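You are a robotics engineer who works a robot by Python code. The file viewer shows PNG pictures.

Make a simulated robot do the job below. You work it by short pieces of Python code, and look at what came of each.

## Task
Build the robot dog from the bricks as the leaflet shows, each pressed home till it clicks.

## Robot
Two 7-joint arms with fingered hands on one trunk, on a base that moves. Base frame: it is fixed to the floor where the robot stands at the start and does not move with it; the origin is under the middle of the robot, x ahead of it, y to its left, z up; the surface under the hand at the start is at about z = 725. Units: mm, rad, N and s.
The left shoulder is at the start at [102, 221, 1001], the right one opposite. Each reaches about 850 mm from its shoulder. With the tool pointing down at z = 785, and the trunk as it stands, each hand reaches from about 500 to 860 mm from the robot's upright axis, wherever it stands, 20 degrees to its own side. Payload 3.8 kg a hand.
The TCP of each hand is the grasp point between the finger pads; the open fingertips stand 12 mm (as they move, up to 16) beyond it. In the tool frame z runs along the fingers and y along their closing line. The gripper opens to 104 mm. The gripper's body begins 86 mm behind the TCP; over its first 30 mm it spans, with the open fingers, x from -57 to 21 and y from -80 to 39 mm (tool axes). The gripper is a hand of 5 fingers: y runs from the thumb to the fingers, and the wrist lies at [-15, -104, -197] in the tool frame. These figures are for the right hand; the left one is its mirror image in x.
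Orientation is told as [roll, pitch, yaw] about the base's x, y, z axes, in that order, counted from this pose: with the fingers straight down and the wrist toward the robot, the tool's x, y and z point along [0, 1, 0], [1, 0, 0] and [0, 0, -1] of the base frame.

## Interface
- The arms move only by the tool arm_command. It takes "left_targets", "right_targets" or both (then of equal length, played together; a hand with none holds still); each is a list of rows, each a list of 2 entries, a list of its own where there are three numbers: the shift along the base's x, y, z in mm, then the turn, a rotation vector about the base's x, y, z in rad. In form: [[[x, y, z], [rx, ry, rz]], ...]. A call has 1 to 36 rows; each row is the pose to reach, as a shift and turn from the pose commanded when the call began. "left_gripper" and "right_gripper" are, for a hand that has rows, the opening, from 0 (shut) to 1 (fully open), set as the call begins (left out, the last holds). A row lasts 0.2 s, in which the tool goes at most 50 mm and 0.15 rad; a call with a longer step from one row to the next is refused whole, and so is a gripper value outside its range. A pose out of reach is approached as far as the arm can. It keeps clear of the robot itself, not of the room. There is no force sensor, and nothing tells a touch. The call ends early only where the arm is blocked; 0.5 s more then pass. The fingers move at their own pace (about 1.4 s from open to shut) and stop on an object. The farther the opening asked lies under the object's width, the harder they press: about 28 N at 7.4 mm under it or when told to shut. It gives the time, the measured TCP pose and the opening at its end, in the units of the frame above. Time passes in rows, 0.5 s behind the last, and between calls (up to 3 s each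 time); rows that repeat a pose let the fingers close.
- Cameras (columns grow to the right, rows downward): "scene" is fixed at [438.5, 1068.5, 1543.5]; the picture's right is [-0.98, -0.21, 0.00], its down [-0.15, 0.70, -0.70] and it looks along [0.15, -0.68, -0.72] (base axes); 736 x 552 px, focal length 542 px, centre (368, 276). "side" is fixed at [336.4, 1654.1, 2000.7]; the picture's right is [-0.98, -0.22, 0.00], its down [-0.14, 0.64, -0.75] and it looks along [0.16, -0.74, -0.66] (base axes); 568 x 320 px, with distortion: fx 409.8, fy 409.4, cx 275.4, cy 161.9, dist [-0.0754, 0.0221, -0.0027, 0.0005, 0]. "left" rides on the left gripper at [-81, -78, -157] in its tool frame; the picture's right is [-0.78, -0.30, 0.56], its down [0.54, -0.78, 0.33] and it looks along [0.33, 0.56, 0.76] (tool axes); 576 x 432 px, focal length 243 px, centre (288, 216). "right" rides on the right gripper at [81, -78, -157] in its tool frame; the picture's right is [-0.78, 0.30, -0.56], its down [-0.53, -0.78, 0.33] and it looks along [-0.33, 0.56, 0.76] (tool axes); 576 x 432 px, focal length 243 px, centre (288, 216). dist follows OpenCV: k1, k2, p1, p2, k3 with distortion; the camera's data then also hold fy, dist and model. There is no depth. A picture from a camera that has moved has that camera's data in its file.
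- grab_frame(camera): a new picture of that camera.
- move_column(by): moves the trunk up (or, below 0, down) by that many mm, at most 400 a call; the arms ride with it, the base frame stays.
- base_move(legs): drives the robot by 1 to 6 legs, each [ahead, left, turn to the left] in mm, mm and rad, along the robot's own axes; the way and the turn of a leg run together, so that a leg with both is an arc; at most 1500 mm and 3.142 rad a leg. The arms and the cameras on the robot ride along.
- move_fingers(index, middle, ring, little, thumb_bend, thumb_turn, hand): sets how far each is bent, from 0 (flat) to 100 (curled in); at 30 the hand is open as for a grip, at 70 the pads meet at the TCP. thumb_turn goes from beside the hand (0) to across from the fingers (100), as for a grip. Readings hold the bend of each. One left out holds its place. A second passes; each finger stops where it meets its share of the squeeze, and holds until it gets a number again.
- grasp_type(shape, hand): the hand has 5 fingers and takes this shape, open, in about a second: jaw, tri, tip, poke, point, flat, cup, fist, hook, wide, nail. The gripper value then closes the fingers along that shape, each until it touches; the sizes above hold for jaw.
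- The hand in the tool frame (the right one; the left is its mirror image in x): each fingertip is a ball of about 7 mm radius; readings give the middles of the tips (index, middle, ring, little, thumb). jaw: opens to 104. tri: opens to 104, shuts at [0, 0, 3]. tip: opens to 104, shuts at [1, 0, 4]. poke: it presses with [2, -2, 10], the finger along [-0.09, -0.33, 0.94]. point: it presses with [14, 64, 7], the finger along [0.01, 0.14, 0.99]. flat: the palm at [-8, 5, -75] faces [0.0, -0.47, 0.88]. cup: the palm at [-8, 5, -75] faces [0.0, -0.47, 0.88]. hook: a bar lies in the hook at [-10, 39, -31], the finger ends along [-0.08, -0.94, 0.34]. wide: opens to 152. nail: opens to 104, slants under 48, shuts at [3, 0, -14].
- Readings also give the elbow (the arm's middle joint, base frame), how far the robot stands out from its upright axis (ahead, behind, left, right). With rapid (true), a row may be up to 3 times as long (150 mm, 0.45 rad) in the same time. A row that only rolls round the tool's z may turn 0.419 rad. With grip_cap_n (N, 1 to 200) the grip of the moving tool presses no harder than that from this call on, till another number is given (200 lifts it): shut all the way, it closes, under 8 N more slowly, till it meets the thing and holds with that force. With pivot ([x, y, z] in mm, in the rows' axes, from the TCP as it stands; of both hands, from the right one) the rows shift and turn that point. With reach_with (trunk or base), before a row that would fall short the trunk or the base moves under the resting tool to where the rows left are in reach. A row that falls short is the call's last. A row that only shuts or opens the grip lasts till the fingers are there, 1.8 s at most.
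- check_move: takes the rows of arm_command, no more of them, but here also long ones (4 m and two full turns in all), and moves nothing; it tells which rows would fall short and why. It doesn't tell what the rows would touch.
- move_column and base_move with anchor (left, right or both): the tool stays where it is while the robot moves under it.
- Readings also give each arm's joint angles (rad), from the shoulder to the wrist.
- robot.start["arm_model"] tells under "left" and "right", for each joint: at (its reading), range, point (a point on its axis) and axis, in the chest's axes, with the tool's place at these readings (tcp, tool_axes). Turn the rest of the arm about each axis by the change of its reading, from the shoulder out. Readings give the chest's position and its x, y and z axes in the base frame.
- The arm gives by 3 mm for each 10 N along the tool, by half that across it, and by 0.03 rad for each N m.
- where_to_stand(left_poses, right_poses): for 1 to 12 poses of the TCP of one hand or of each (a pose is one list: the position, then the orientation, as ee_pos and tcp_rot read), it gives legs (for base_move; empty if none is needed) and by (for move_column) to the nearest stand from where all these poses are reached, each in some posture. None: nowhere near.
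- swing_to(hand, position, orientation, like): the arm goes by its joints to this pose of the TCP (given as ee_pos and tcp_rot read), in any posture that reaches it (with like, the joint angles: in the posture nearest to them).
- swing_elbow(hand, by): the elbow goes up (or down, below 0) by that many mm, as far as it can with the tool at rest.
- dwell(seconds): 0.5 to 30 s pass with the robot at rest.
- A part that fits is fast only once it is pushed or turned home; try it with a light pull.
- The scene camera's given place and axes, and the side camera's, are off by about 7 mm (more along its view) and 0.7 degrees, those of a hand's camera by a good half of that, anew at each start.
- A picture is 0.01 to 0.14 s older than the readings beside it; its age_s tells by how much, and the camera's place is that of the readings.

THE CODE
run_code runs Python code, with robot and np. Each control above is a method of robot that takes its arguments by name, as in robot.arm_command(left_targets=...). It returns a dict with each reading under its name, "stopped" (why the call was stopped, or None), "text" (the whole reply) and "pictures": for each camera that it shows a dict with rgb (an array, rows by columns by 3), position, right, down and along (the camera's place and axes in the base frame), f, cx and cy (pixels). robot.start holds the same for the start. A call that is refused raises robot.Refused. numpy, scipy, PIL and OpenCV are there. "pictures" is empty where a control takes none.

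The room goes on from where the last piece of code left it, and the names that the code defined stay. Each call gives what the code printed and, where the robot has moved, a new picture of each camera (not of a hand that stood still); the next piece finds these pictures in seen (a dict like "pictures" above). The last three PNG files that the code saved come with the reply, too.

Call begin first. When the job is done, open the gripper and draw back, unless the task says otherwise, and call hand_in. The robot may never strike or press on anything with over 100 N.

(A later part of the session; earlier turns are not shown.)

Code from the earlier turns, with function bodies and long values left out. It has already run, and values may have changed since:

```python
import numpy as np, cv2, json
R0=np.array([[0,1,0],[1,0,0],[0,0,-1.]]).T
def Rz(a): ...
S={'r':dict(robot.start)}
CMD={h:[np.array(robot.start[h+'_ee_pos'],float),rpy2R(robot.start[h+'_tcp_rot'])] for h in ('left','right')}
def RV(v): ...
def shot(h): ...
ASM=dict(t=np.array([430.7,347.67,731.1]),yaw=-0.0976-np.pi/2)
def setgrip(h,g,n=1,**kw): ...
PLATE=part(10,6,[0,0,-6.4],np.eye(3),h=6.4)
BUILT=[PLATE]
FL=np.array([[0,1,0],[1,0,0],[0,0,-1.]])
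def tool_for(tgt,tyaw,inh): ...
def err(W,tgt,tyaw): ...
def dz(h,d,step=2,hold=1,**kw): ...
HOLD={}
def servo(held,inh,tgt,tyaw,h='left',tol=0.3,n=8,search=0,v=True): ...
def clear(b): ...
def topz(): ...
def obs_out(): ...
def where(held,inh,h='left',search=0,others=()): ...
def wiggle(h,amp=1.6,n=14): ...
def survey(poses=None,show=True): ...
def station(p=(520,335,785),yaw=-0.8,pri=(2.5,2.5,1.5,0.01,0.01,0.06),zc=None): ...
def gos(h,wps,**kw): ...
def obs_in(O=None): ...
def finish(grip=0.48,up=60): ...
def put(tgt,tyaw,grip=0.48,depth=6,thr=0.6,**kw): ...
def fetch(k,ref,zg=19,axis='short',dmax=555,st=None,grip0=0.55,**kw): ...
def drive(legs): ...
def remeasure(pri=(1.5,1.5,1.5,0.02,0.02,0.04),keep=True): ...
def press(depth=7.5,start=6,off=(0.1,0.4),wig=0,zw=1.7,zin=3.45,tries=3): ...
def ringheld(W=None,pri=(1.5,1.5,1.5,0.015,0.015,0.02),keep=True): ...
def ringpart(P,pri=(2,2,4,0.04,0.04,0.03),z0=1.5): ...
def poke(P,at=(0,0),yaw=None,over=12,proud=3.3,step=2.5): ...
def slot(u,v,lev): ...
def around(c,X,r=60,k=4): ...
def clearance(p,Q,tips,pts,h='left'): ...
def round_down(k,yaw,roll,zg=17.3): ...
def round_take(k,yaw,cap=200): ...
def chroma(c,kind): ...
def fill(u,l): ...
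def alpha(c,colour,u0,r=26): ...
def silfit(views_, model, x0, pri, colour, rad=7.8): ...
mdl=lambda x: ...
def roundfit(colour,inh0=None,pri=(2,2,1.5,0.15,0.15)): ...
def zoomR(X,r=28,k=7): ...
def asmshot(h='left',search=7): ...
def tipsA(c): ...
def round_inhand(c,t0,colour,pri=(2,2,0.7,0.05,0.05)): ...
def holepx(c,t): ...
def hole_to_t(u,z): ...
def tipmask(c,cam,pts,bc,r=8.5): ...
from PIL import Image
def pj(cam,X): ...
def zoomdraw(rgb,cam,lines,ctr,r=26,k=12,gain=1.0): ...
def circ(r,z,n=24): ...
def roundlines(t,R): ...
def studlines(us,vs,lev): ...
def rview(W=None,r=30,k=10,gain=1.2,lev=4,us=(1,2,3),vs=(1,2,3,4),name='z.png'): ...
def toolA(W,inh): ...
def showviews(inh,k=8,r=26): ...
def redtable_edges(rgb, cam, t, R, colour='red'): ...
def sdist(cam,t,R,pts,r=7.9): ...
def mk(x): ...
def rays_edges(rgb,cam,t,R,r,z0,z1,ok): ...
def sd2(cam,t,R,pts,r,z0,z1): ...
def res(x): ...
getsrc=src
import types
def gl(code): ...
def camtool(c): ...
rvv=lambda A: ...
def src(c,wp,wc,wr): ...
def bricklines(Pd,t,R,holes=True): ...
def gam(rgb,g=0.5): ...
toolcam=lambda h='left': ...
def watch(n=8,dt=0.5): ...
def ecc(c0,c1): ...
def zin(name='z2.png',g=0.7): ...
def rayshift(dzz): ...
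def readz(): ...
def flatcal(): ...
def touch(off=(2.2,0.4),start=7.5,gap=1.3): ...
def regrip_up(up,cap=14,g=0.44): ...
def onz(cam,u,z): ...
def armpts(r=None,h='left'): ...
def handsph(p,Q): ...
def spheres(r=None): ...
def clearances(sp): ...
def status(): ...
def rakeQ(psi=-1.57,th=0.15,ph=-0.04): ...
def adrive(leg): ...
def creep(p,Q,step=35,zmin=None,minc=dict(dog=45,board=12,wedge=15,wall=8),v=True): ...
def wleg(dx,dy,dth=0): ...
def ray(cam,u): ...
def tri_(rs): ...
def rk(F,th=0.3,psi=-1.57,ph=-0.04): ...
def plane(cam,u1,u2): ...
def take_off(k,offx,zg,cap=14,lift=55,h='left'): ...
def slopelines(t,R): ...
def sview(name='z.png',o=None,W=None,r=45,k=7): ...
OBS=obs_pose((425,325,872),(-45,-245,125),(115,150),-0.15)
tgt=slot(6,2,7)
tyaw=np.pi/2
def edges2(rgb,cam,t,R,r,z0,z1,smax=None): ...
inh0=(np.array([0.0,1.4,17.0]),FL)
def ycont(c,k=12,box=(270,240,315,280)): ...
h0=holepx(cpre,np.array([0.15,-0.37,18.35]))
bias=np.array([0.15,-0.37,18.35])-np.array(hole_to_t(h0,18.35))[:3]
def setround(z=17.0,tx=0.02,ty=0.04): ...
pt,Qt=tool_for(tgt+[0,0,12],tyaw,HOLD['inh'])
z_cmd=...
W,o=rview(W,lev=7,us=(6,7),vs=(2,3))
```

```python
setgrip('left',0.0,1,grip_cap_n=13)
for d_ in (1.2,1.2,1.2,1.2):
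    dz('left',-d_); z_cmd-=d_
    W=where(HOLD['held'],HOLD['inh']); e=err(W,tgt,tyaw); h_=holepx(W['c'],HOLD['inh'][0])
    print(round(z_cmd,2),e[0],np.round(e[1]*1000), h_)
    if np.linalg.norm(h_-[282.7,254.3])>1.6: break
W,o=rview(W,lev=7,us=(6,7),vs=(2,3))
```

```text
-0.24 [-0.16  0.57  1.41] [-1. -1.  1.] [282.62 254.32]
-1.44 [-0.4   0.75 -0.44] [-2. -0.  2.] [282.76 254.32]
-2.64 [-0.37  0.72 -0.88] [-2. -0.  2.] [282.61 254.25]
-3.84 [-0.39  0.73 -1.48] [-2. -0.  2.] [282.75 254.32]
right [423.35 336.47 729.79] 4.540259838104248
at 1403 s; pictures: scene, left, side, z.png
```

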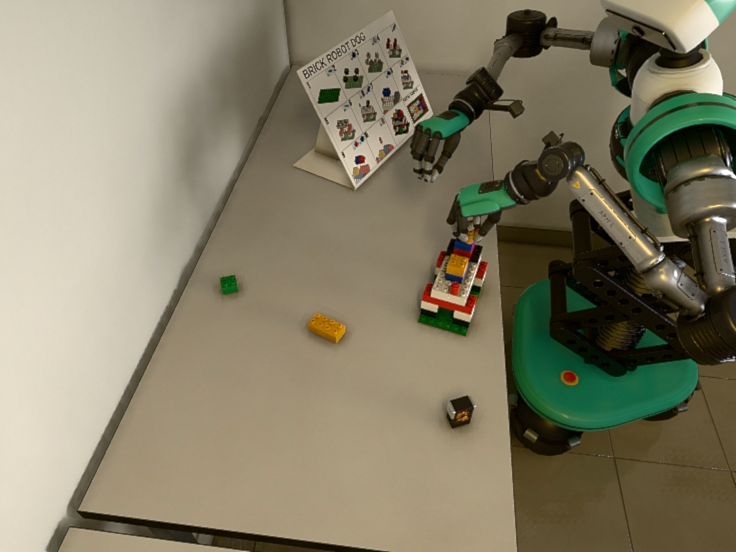

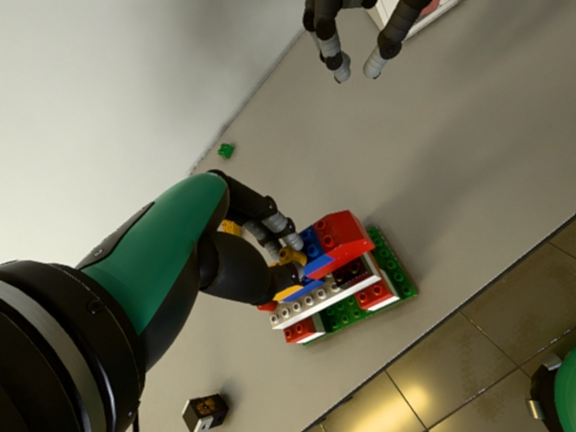

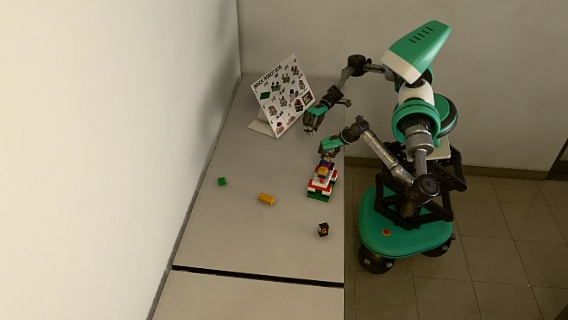

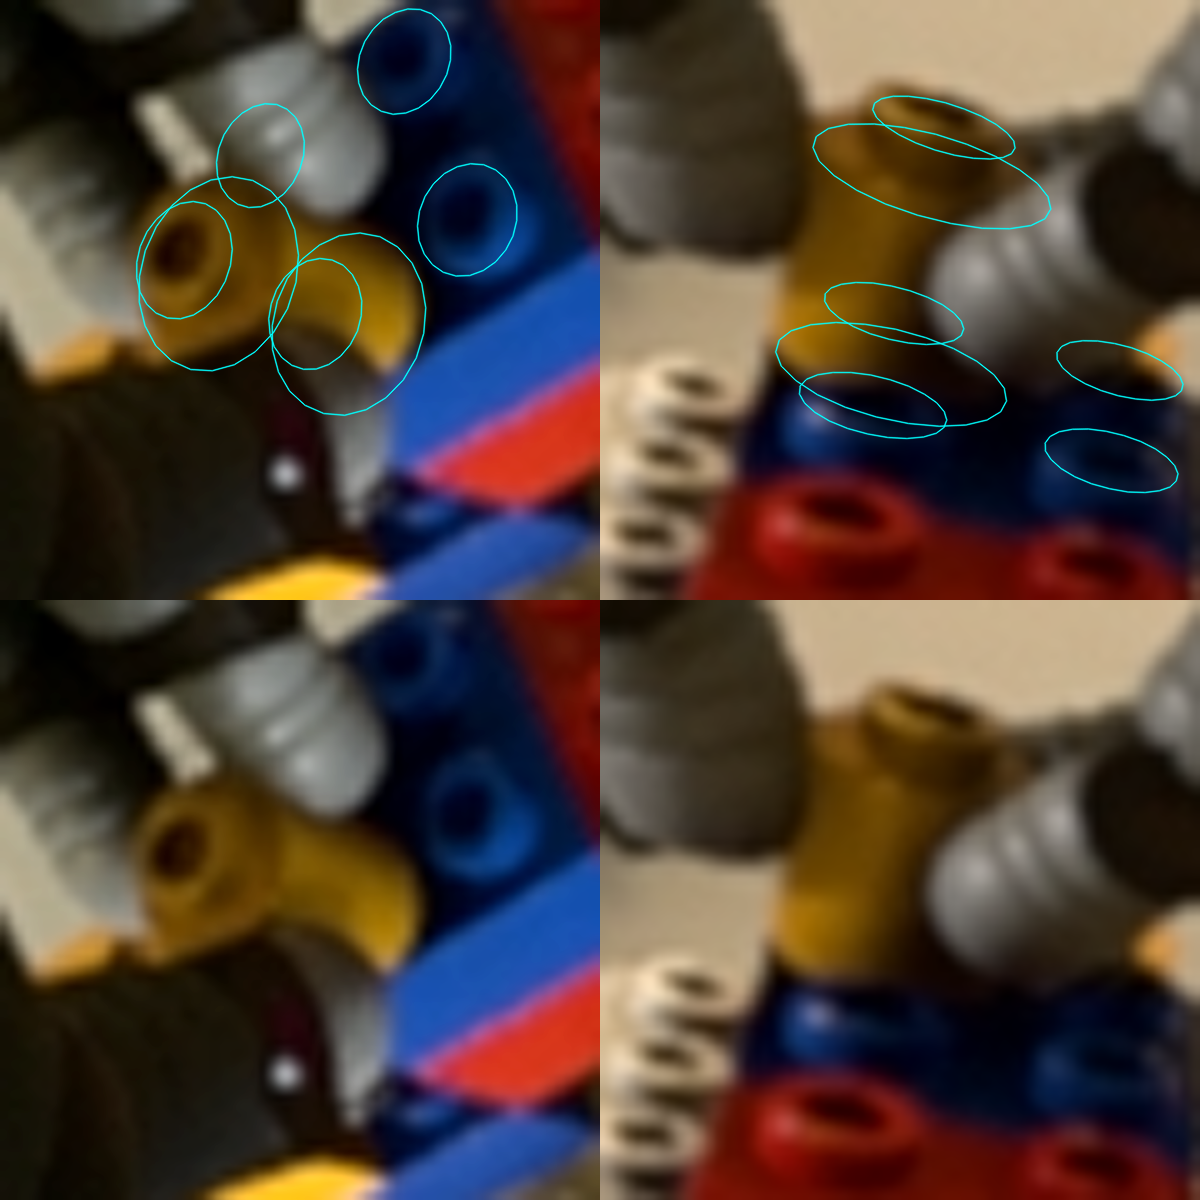

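```python
for d_ in (1.0,1.0):
    dz('left',-d_); z_cmd-=d_
    W=where(HOLD['held'],HOLD['inh']); e=err(W,tgt,tyaw); h_=holepx(W['c'],HOLD['inh'][0])
    print(round(z_cmd,2),e[0],np.round(e[1]*1000), h_)
    if np.linalg.norm(h_-[282.7,254.3])>1.2: break
```

```text
-4.84 [-0.46  0.41 -1.63] [-0. -0.  2.] [282.33 254.14]
-5.84 [-0.53  0.57 -2.29] [1. 0. 2.] [282.3  254.09]
at 1404 s; pictures: scene, side
```

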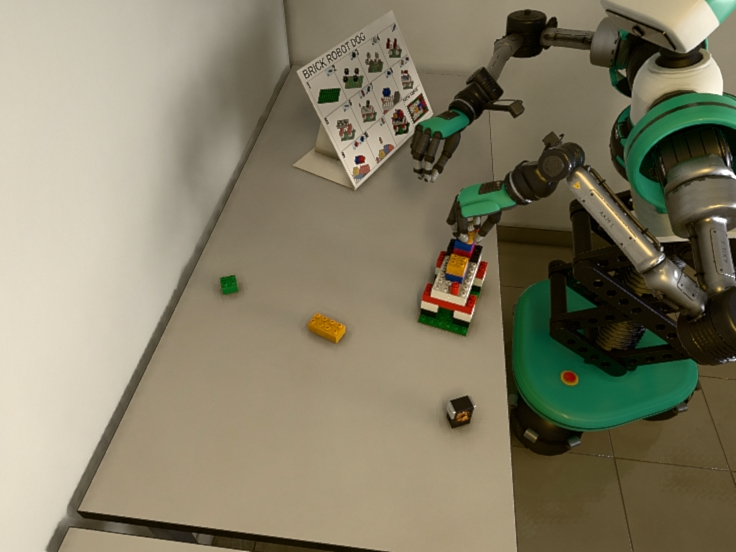

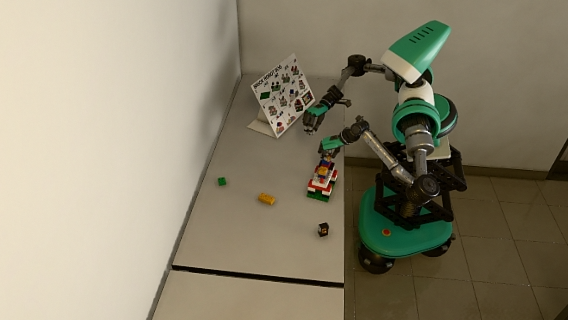

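```python
dz('left',3.3)
setgrip('left',0.33,n=3)
dz('left',55,step=10)
setgrip('left',0.45,n=1,grip_cap_n=200)
Pn=dict(HOLD['held']); Pn['t']=tgt.copy(); Pn['R']=np.eye(3); BUILT.append(Pn)
ol=asmshot('left'); o=asmshot('right')
L_=roundlines(Pn['t'],Pn['R'])+studlines((6,7,8),(2,3),7)
ims=[zoomdraw(gam(c['rgb'],.75),c['acam'],L_,Pn['t']+[0,0,4],30,10) for c in (ol,o)]
ims2=[zoomdraw(gam(c['rgb'],.75),c['acam'],[],Pn['t']+[0,0,4],30,10) for c in (ol,o)]
Image.fromarray(np.vstack([np.hstack(ims),np.hstack(ims2)])).save('z.png')
```

```text
left [431.15 333.41 731.22] 0.1477236253459579
right [431.49 335.35 728.76] 5.811800003051758
at 1410 s; pictures: scene, left, side, z.png
```

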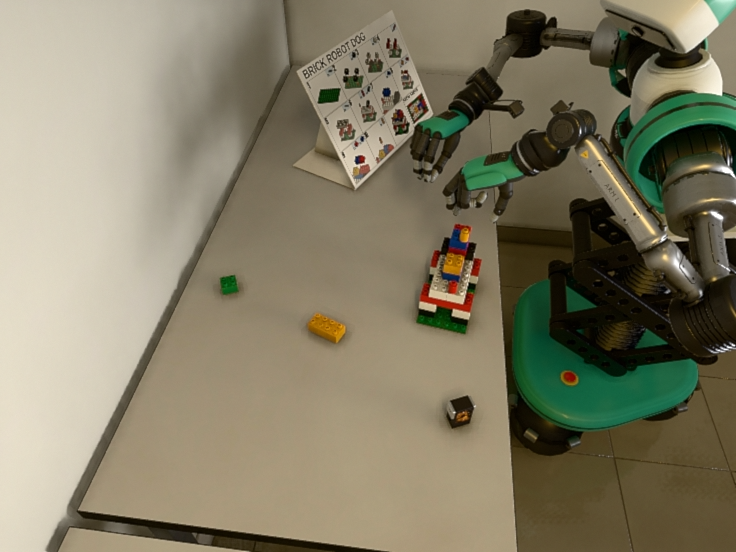

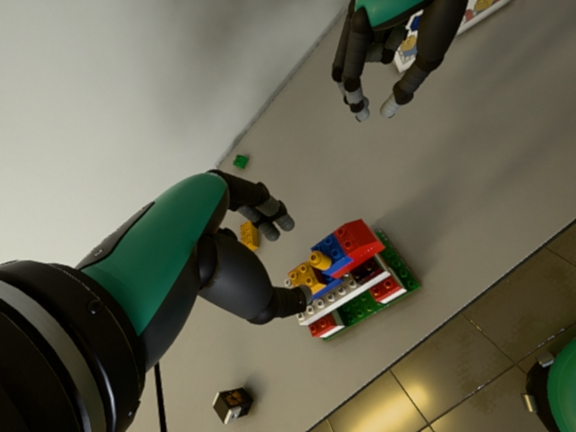

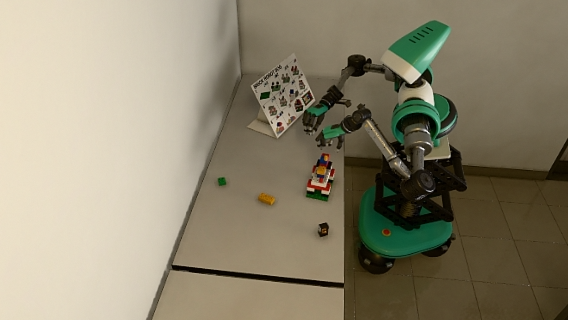

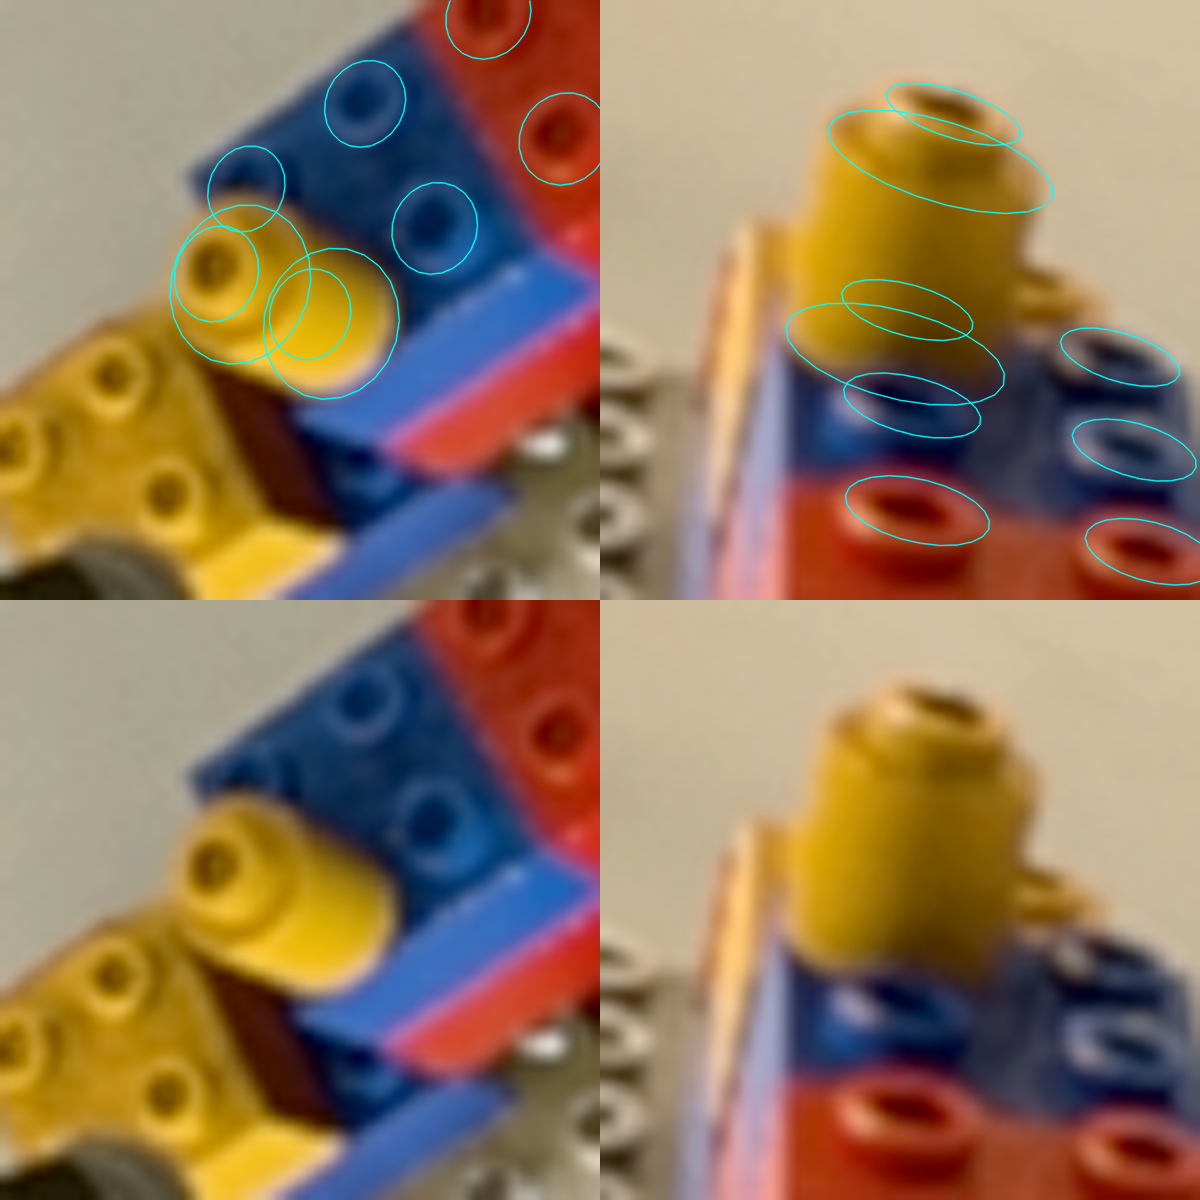

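```python
print(ASM, PLATE.get('t') if isinstance(PLATE,dict) else PLATE, 'topz',topz())
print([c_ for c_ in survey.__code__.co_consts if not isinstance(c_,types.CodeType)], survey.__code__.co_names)
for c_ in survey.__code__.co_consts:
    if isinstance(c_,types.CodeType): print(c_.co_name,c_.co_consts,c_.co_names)
print(getsrc('ringfit')[1] if getsrc('ringfit') else None)
print([(P_.get('name'),P_['t'].round(1).tolist()) for P_ in BUILT])
```

```text
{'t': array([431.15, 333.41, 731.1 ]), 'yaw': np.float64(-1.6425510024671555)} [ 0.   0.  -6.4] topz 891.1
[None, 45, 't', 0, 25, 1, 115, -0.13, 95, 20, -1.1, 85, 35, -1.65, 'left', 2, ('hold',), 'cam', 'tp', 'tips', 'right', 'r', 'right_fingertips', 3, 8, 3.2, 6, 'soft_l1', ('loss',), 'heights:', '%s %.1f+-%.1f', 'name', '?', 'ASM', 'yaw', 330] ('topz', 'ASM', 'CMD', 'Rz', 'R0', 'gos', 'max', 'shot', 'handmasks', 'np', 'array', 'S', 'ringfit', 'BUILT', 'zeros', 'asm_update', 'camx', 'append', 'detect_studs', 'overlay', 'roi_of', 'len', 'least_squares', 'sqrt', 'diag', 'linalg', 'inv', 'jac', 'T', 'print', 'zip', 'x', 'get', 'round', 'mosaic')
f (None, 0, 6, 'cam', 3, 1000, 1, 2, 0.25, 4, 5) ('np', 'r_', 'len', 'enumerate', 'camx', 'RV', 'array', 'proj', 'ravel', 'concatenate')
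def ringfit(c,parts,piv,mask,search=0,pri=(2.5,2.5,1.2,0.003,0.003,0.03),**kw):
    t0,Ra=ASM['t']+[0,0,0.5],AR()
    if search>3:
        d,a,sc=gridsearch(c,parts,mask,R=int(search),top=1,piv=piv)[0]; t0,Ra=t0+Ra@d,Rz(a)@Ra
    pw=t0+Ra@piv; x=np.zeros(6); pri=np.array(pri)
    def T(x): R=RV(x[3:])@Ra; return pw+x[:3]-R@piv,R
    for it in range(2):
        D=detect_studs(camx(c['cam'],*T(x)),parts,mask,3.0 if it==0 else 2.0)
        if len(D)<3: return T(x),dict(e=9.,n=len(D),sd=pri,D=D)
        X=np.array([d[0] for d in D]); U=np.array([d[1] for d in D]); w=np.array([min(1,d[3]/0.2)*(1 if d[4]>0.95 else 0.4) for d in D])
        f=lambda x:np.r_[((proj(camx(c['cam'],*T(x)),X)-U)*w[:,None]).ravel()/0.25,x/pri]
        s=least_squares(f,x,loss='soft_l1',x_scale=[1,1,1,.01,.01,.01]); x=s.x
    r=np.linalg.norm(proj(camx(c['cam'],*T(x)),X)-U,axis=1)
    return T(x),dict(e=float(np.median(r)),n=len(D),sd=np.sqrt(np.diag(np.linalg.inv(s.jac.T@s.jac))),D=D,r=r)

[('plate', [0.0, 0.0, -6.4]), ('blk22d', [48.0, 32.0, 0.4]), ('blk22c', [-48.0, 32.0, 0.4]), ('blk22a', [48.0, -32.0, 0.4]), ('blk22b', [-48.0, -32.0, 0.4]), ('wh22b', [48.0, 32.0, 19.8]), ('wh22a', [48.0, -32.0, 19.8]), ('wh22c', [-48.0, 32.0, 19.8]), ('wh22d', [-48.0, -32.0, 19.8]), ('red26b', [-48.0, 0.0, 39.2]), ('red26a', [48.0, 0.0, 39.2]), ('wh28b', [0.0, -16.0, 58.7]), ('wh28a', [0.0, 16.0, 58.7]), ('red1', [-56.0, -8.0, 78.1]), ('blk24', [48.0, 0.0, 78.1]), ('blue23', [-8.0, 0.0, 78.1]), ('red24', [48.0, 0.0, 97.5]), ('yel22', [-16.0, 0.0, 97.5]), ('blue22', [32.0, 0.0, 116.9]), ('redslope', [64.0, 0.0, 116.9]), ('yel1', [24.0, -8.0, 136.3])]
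at 1410 s; pictures: none, as the robot has not moved
```

```python
obs_out()
im=survey(); status()
if isinstance(im,np.ndarray): Image.fromarray(im).save('z.png')
```

```text
heights: ['red26b -0.5+-0.9', 'red26a 0.3+-0.6', 'wh28b -0.2+-0.7', 'wh28a 1.1+-0.7', 'blk24 0.3+-0.6', 'blue23 -4.4+-0.9', 'yel22 0.5+-0.7', 'blue22 0.0+-0.6', 'redslope 0.3+-0.6'] ASM [431.41 335.24] -1.64
elbow [ 215.  457. 1115.] wrist [ 539.  401. 1133.] tcp [516.8 299.7 935.1] {'board': (344, 'little'), 'wedge': (425, 'little'), 'dog': (132, 'knuckle'), 'wall': (390, 'wristcyl')} [-0.57  2.09  0.92  1.42  2.53 -1.48 -1.42]
at 1419 s; pictures: scene, right, left, side, z.png
```

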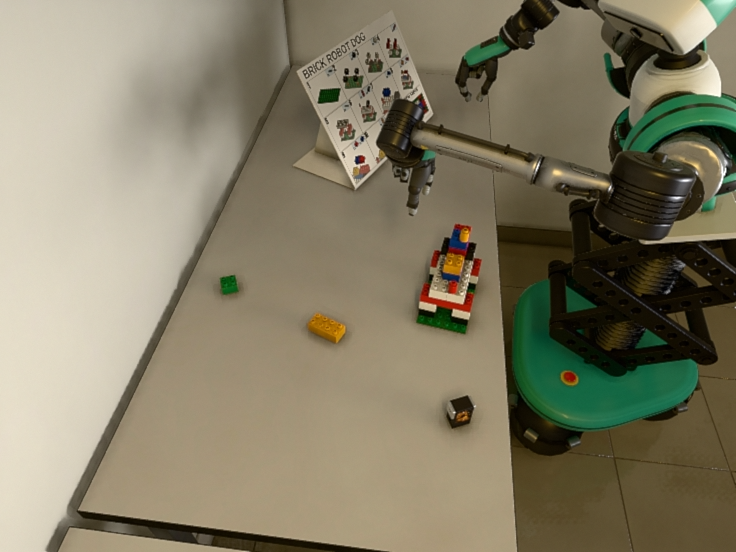

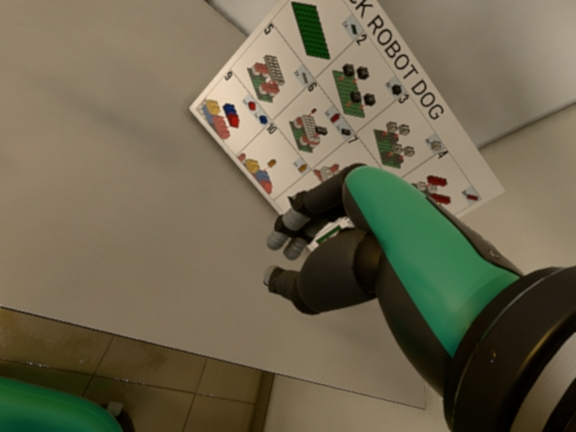

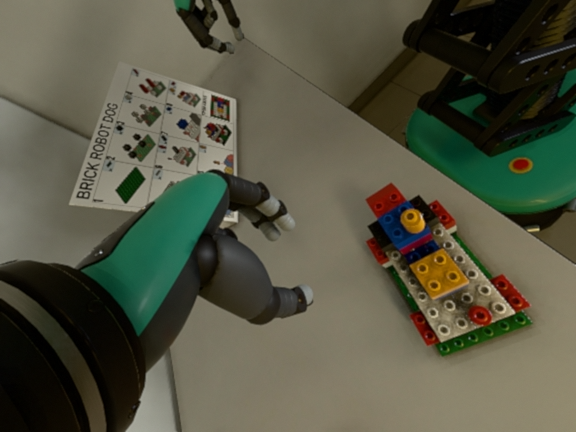

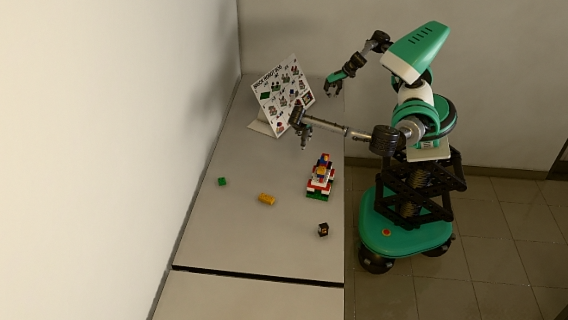

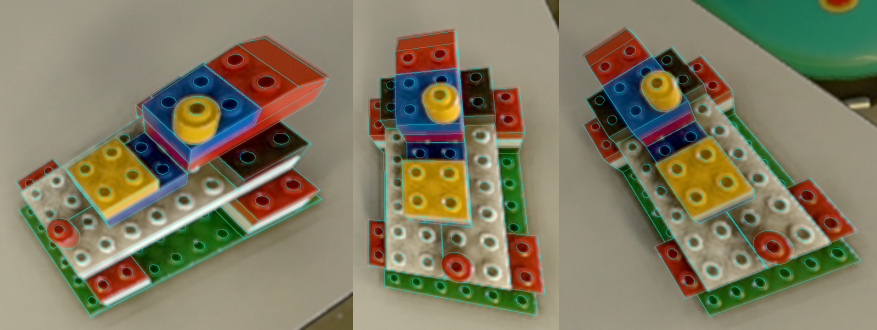

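```python
status()
for n in ['obs_in','obs_out','asmshot','shot','creep','setgrip']:
    try:
        print(getsrc(n) if True else '')
    except Exception as e:
        try:
            print(getsrc(globals()[n]))
        except Exception as e2:
            print(n,e,e2)
```

```text
elbow [ 215.  457. 1115.] wrist [ 539.  401. 1133.] tcp [516.8 299.7 935.1] {'board': (344, 'little'), 'wedge': (425, 'little'), 'dog': (132, 'knuckle'), 'wall': (390, 'wristcyl')} [-0.57  2.09  0.92  1.42  2.53 -1.48 -1.42]
('LIB11', "def obs_in(O=None):\n    O=O or OBS\n    if np.linalg.norm(CMD['right'][0]-RPARK[0])<60: gos('right',[([480,60,max(900,O[0][2]+50)],Rz(0.5)@R0),(O[0]+[0,-15,50],O[1]),O],hold=2)\n    elif np.linalg.norm(CMD['right'][0]-O[0])>1: gos('right',[O],hold=2)\n")
('LIB11', "def obs_out():\n    if np.linalg.norm(CMD['right'][0]-RPARK[0])>60:\n        p,Q=CMD['right']; gos('right',[(p+[0,-15,50],Q),([480,60,max(900,p[2]+50)],Rz(0.5)@R0),RPARK])\n")
None
None
None
None
at 1419 s; pictures: none, as the robot has not moved
```

```python
import inspect
print(OBS, CMD)
from PIL import Image
f=robot.grab_frame(camera='scene')
im=f['pictures']['scene']['rgb']
Image.fromarray(im).resize((1472,1104),Image.LANCZOS).save('/tmp/scene_full.png')
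f2=robot.grab_frame(camera='left')
Image.fromarray(f2['pictures']['left']['rgb']).resize((1152,864),Image.LANCZOS).save('/tmp/left_full.png')
```

```text
(array([510.46, 165.34, 892.13]), array([[-0.81,  0.55,  0.18],
       [ 0.56,  0.66,  0.5 ],
       [ 0.16,  0.51, -0.85]])) {'left': [array([516.34, 298.79, 935.8 ]), array([[ 1.  , -0.08,  0.  ],
       [-0.08, -1.  , -0.  ],
       [ 0.  , -0.  , -1.  ]])], 'right': [array([ 449.61, -130.42,  919.52]), array([[ 0.,  1.,  0.],
       [ 1., -0.,  0.],
       [ 0.,  0., -1.]])]}
at 1419 s; pictures: scene_full.png, left_full.png
```

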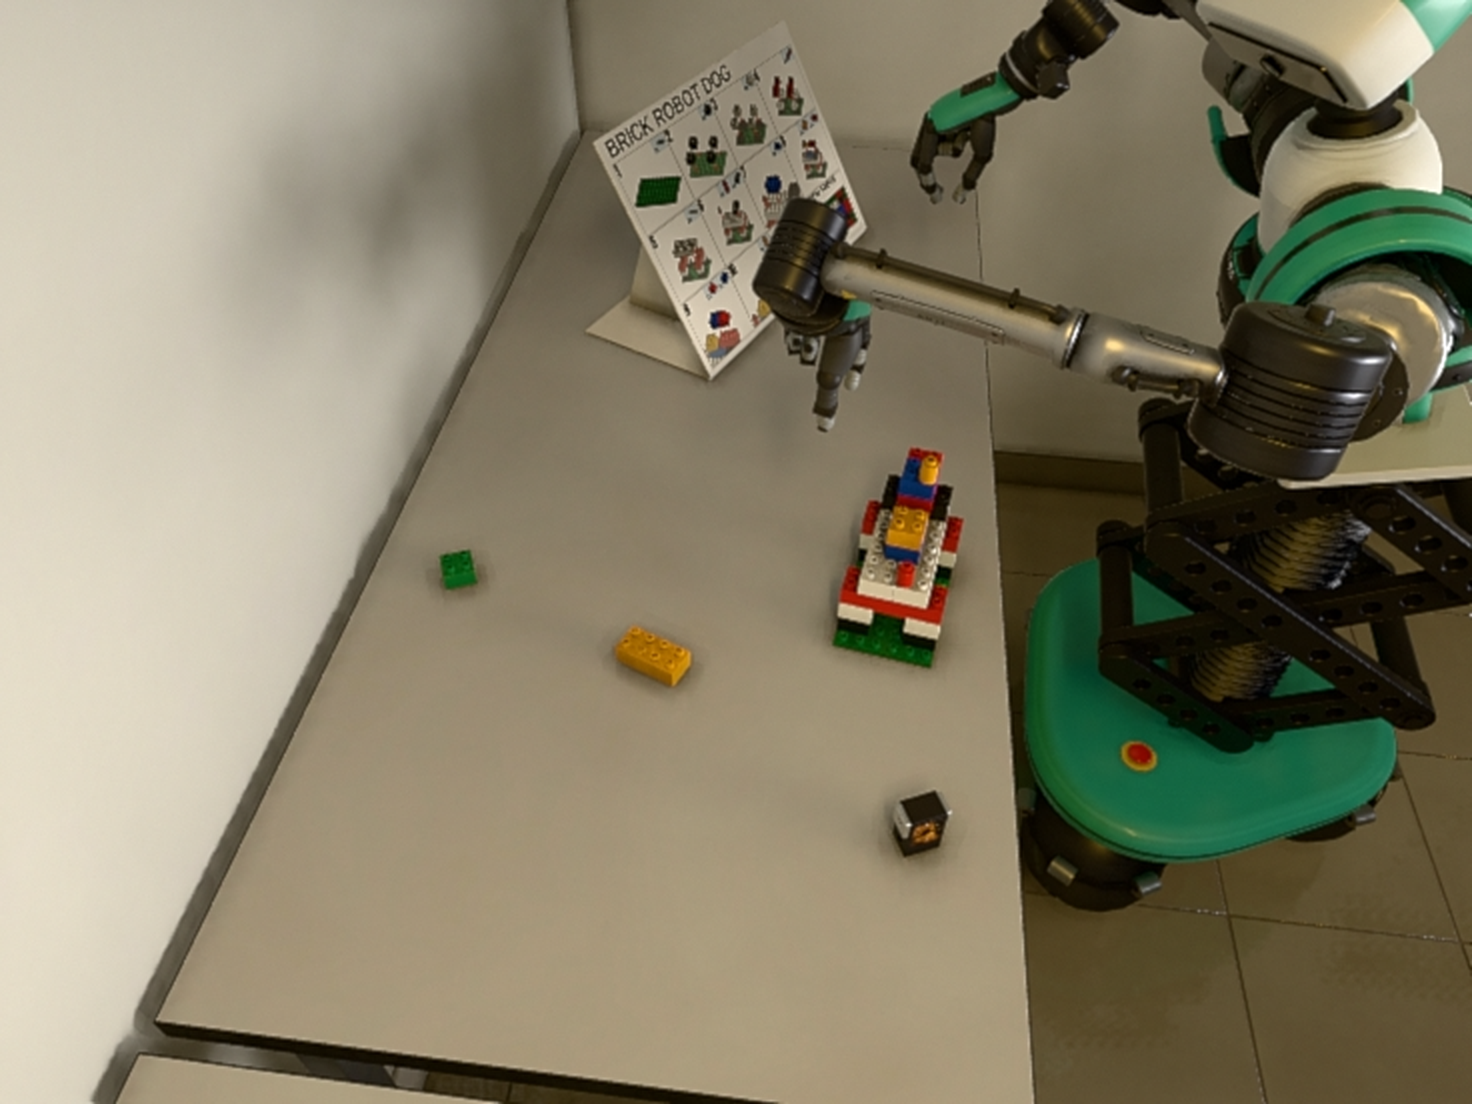

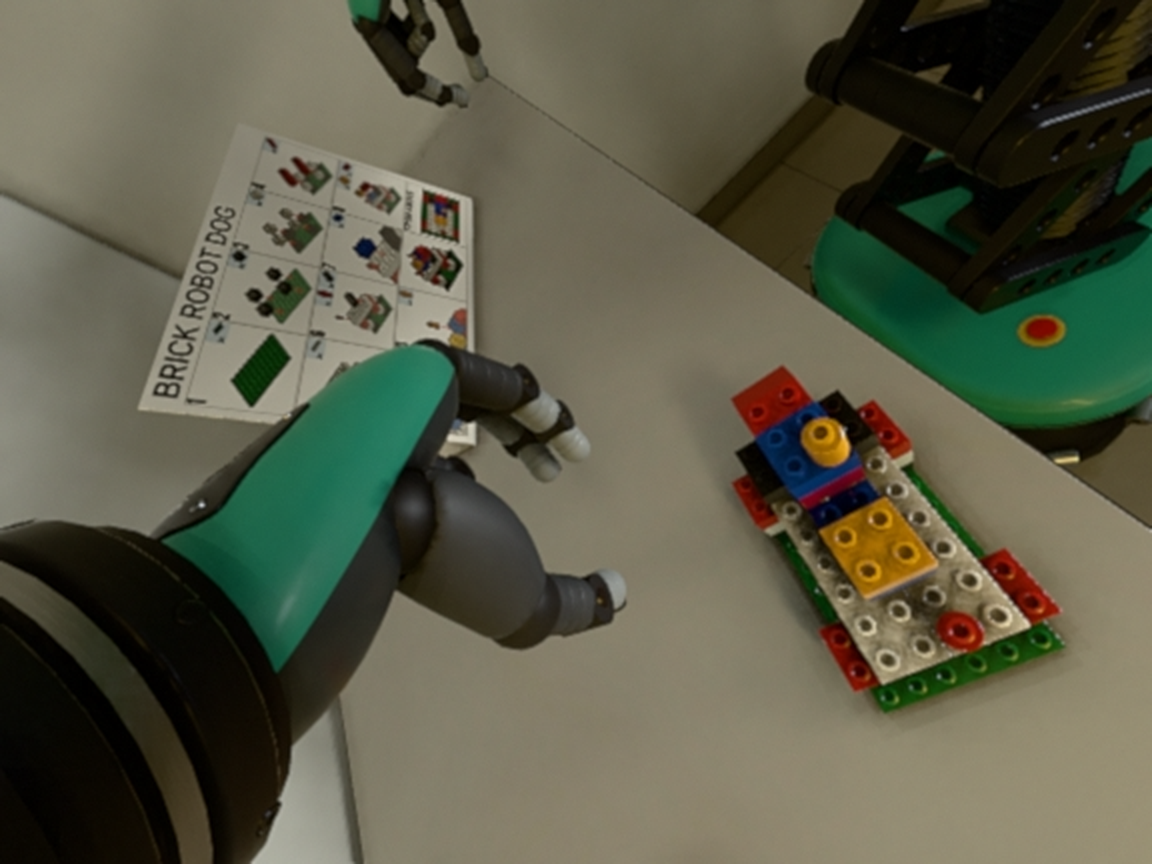

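```python
creep([600,480,960],Rz(-0.5)@R0,step=45,v=False)
status()
obs_in()
f=robot.grab_frame(camera='right')
im=f['pictures']['right']['rgb']
Image.fromarray(im).resize((1152,864),Image.LANCZOS).save('/tmp/right_full.png')
print(f['pictures']['right']['position'])
```

```text
elbow [ 197.  465. 1117.] wrist [ 515.  544. 1157.] tcp [599.9 480.9 961. ] {'board': (483, 'knuckle'), 'wedge': (570, 'knuckle'), 'dog': (243, 'cam'), 'wall': (308, 'knuckle')} [-0.47  2.04  0.75  1.08  2.31 -1.16 -0.72]
[374.1  80.9 997.1]
at 1429 s; pictures: scene, right, left, side, right_full.png
```

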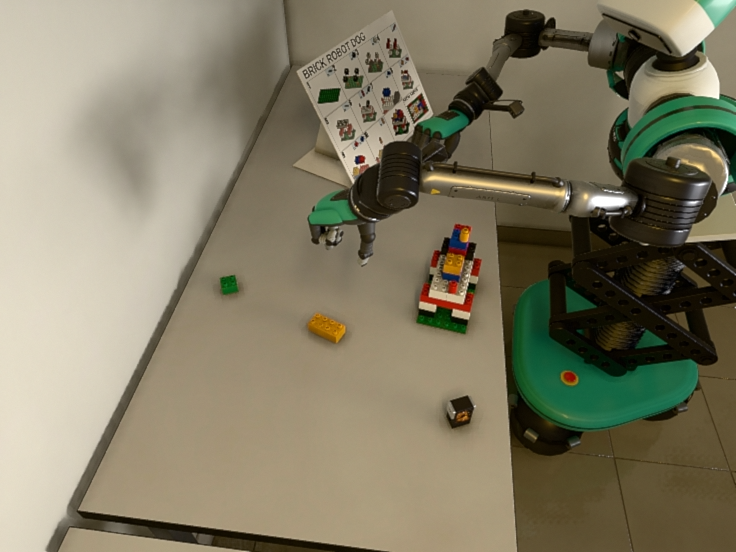

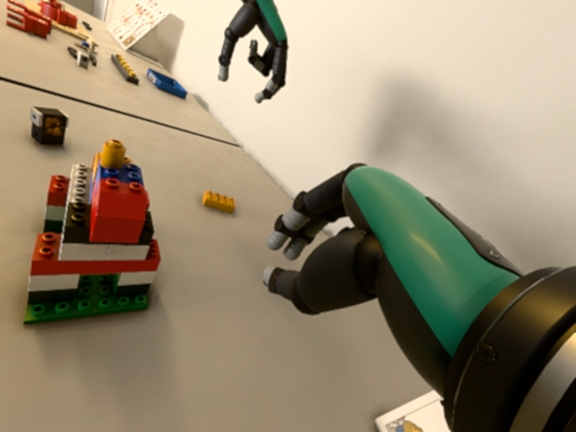

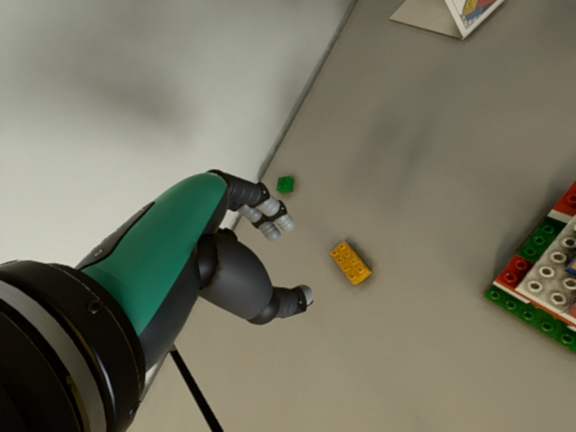

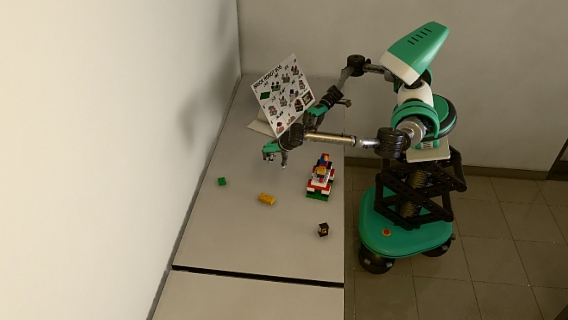

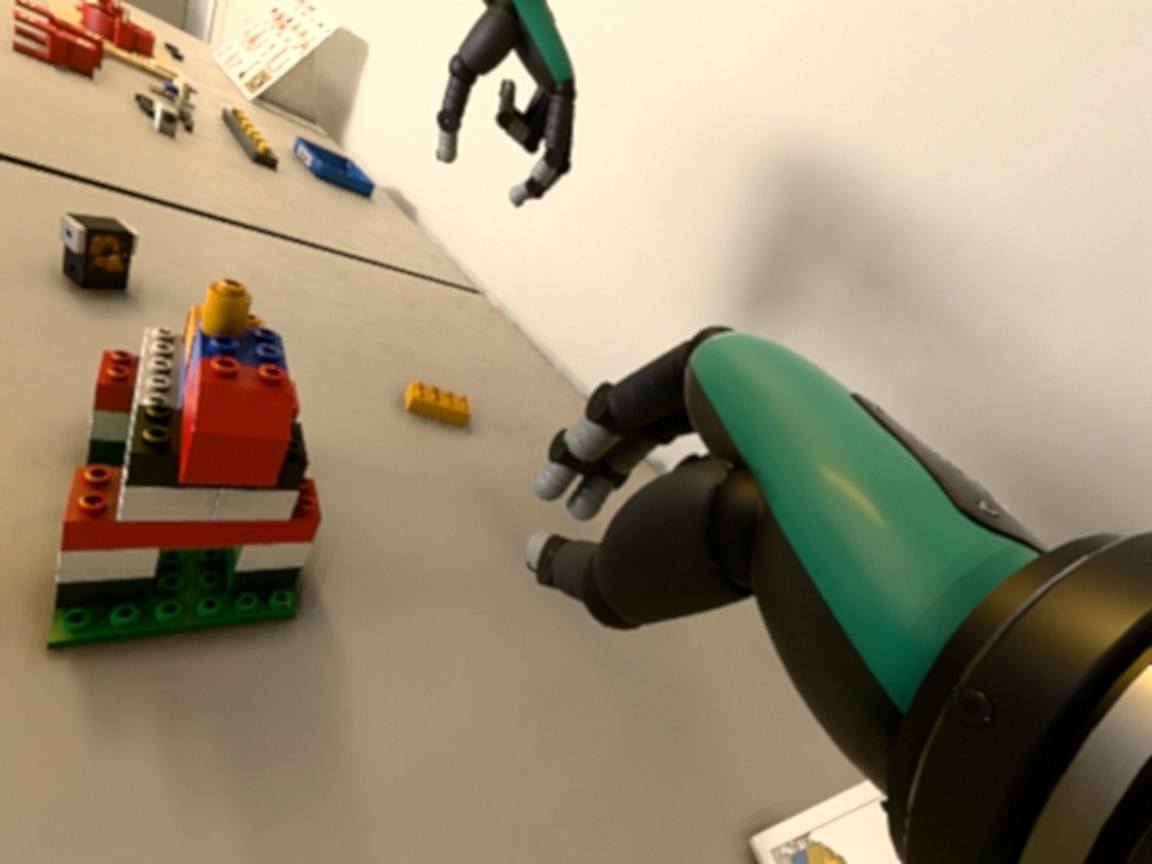

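```python
import os,glob,time
im=f['pictures']['right']['rgb']
Image.fromarray(im[125:335,10:180]).resize((170*5,210*5),Image.BICUBIC).save('/tmp/z_front.png')
fs=[robot.grab_frame(camera='scene')['pictures']['scene']['rgb'].astype(float) for _ in range(3)]
sc=np.mean(fs,0).astype(np.uint8)
Image.fromarray(sc[215:345,400:500]).resize((800,1040),Image.BICUBIC).save('/tmp/z_rear.png')
L=sorted(glob.glob('/tmp/*.png')+glob.glob('*.png'),key=os.path.getmtime)
print(len(L)); print(L[:80])
```

```text
13
['c.png', 'b.png', 'a.png', 'r.png', 's.png', 'l.png', 'z2.png', 'z.png', '/tmp/scene_full.png', '/tmp/left_full.png', '/tmp/right_full.png', '/tmp/z_front.png', '/tmp/z_rear.png']
at 1429 s; pictures: z_front.png, z_rear.png
```

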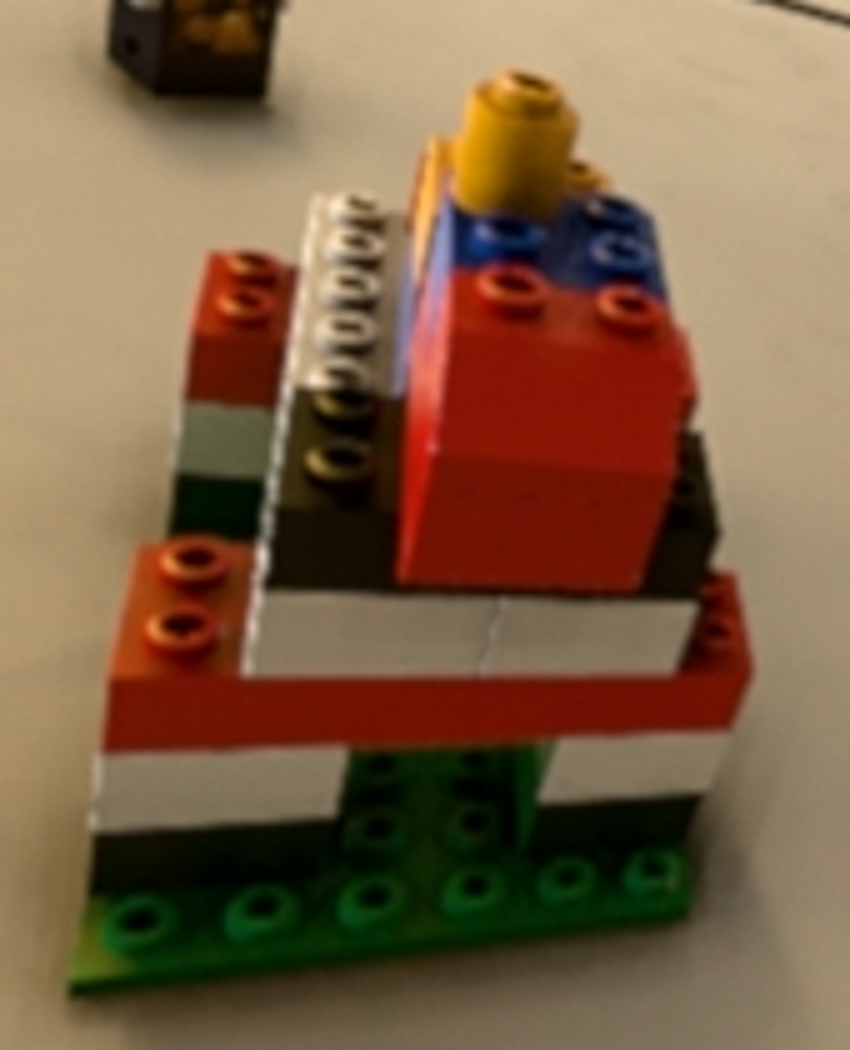

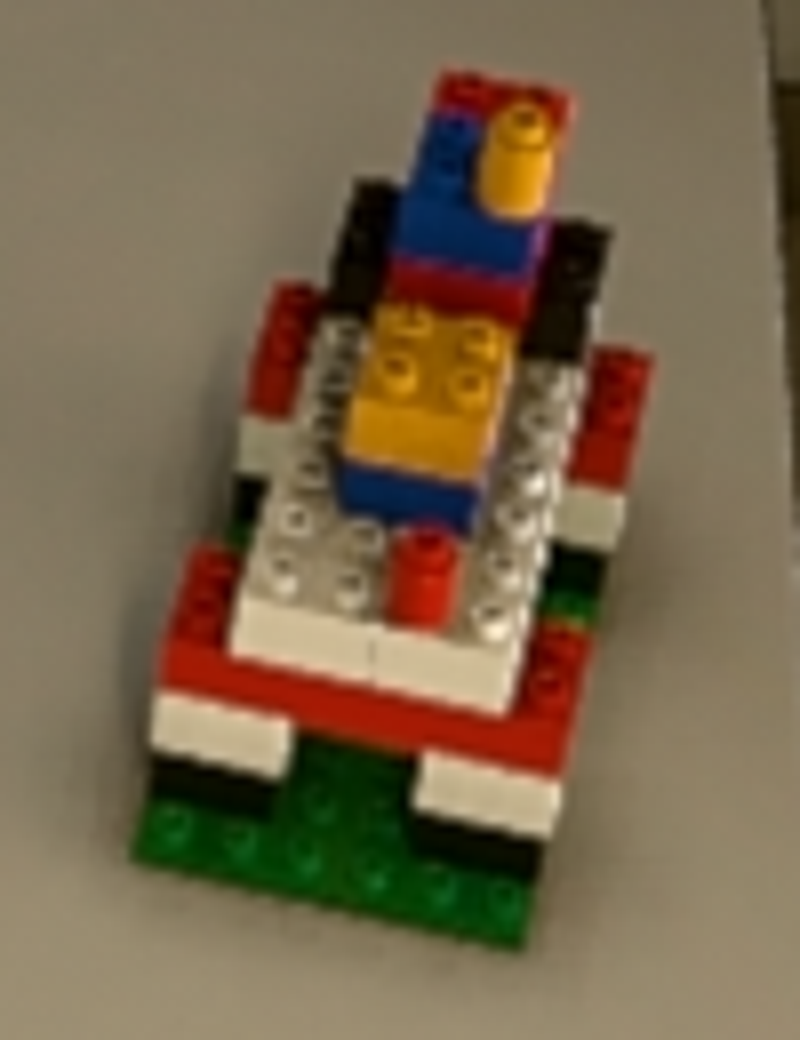

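```python
obs_out()
G=dict(globals())
print([ (k,v.shape) for k,v in G.items() if isinstance(v,np.ndarray) and v.ndim==3 and v.shape[0]>100])
print([k for k,v in G.items() if callable(v) and not k.startswith('_') and getattr(v,'__module__',None) in (None,'__main__','builtins') ])
print([k for k,v in G.items() if isinstance(v,(dict,list)) and not k.startswith('_')])
```

```text
[('im', (432, 576, 3)), ('a', (480, 540, 3)), ('m1', (220, 1069, 3)), ('m2', (220, 827, 3)), ('m3', (220, 1162, 3)), ('m', (150, 172, 3)), ('im2', (260, 1050, 3)), ('im1', (480, 540, 3)), ('im0', (480, 540, 3)), ('sc', (552, 736, 3)), ('im3', (300, 296, 3)), ('sy', (206, 229, 3))]
['rpy2R', 'R2rpy', 'Rz', 'camR', 'ray', 'bp', 'proj', 'tri', 'upd', 'pose', 'rows_to', 'rel', 'go', 'chk', 'grab', 'save', 'camat', 'rectify', 'corners', 'res', 'panel', 'shot', 'camcmd', 'ringmap', 'peak', 'detect_plate', 'platepts', 'mkcam', 'RV', 'bares', 'detect_plate2', 'slerpR', 'src', 'runba', 'src2', 'part', 'studs', 'faces', 'corners3', 'render', 'roi_of', 'tone', 'wblur', 'colours', 'synth', 'fit', 'overlay', 'mosaic', 'fit_table', 'vstack', 'coarse', 'locate', 'hpimg', 'escore', 'sizefit', 'tn', 'lin', 'setgrip', 'crops', 'obs_pose', 'AR', 'slot', 'a2w', 'xf', 'camx', 'capsules', 'handmasks', 'silh', 'fitcam', 'measure', 'report', 'tool_for', 'inhand', 'where', 'err', 'servo', 'dz', 'check_last', 'asm_update', 'ownmask', 'Fail', 'gos', 'reach', 'yawof', 'near', 'spec', 'above', 'take', 'hover', 'refine', 'press', 'more', 'release', 'obs_out', 'obs_in', 'finish', 'ringmap2', 'gridsearch', 'look', 'freefit', 'showW', 'regrip', 'station', 'P6', 'drawplane', 'base', 'edge', 'clear', 'drive', 'drive_to', 'stand_for', 'topz', 'carry', 'where2', 'costat', 'g', 'fitcam_r', 'ringmap3', 'detect_studs', 'ringfit', 'outmask',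 'wiggle', 'survey', 'put', 'fetch', 'remeasure', 'ringheld', 'ringpart', 'poke', 'around', 'clearance', 'round_down', 'round_take', 'chroma', 'roundfit', 'alpha', 'silfit', 'tipmask', 'mdl', 'zoomR', 'asmshot', 'tipsA', 'round_inhand', 'holepx', 'hole_to_t', 'pj', 'zoomdraw', 'circ', 'roundlines', 'studlines', 'rview', 'showviews', 'toolA', 'redtable_edges', 'sdist', 'mk', 'rays_edges', 'sd2', 'getsrc', 'gl', 'camtool', 'rvv', 'bricklines', 'gam', 'toolcam', 'watch', 'ecc', 'zin', 'rayshift', 'readz', 'flatcal', 'touch', 'regrip_up', 'onz', 'armpts', 'handsph', 'spheres', 'clearances', 'status', 'rakeQ', 'adrive', 'creep', 'wleg', 'tri_', 'rk', 'plane', 'take_off', 'slopelines', 'sview', 'edges2', 'ycont', 'setround']
['seen', 'v', 'c', 'P0', 'items', 'S', 'CMD', 'CT', 'r', 'L1', 'BR', 'obs', 's', 'plan', 'W', 'LP', 'CAL', 'lst', 'lstR', 'WR', 'w', 'ims', 'views', 'NOM', 'M', 'q', 'PS', 'f', 'HE', 'L', 'Rr', 'ms', 'vs', 'ASM', 'c1', 'c2', 'c3', 'cc', 'cam', 'PLATE', 'BUILT', 'held', 'Bf', 'Ts', 'SP', 'cand', 'P', 'HOLD', 'Bt', 'raw', 'P3', 'sd_', 'cl', 'cA', 'cB', 'P4', 'OO', 'STAT', 'DZ', 'A_', 'B_', 'cR', 'c4', 'camT', 'B', 'cr', 'Wl', 'o', 'TA', 'E', 'E2', 'hp', 'ES', 'ol', 'ims2', 'shots', 'cn', 'tc', 'rows', 'cs_', 'c0', 'f_', 'Pb', 'cY1', 'cm', 'sc_', 'am', 'kw', 'OB', 'cY2', 'sc2', 'sd2_', 'cY3', 'cY4', 'cb', 'cpre', 'TA_', 'out', 'Pn', 'L_', 'f2', 'fs']
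at 1433 s; pictures: scene, right, side
```

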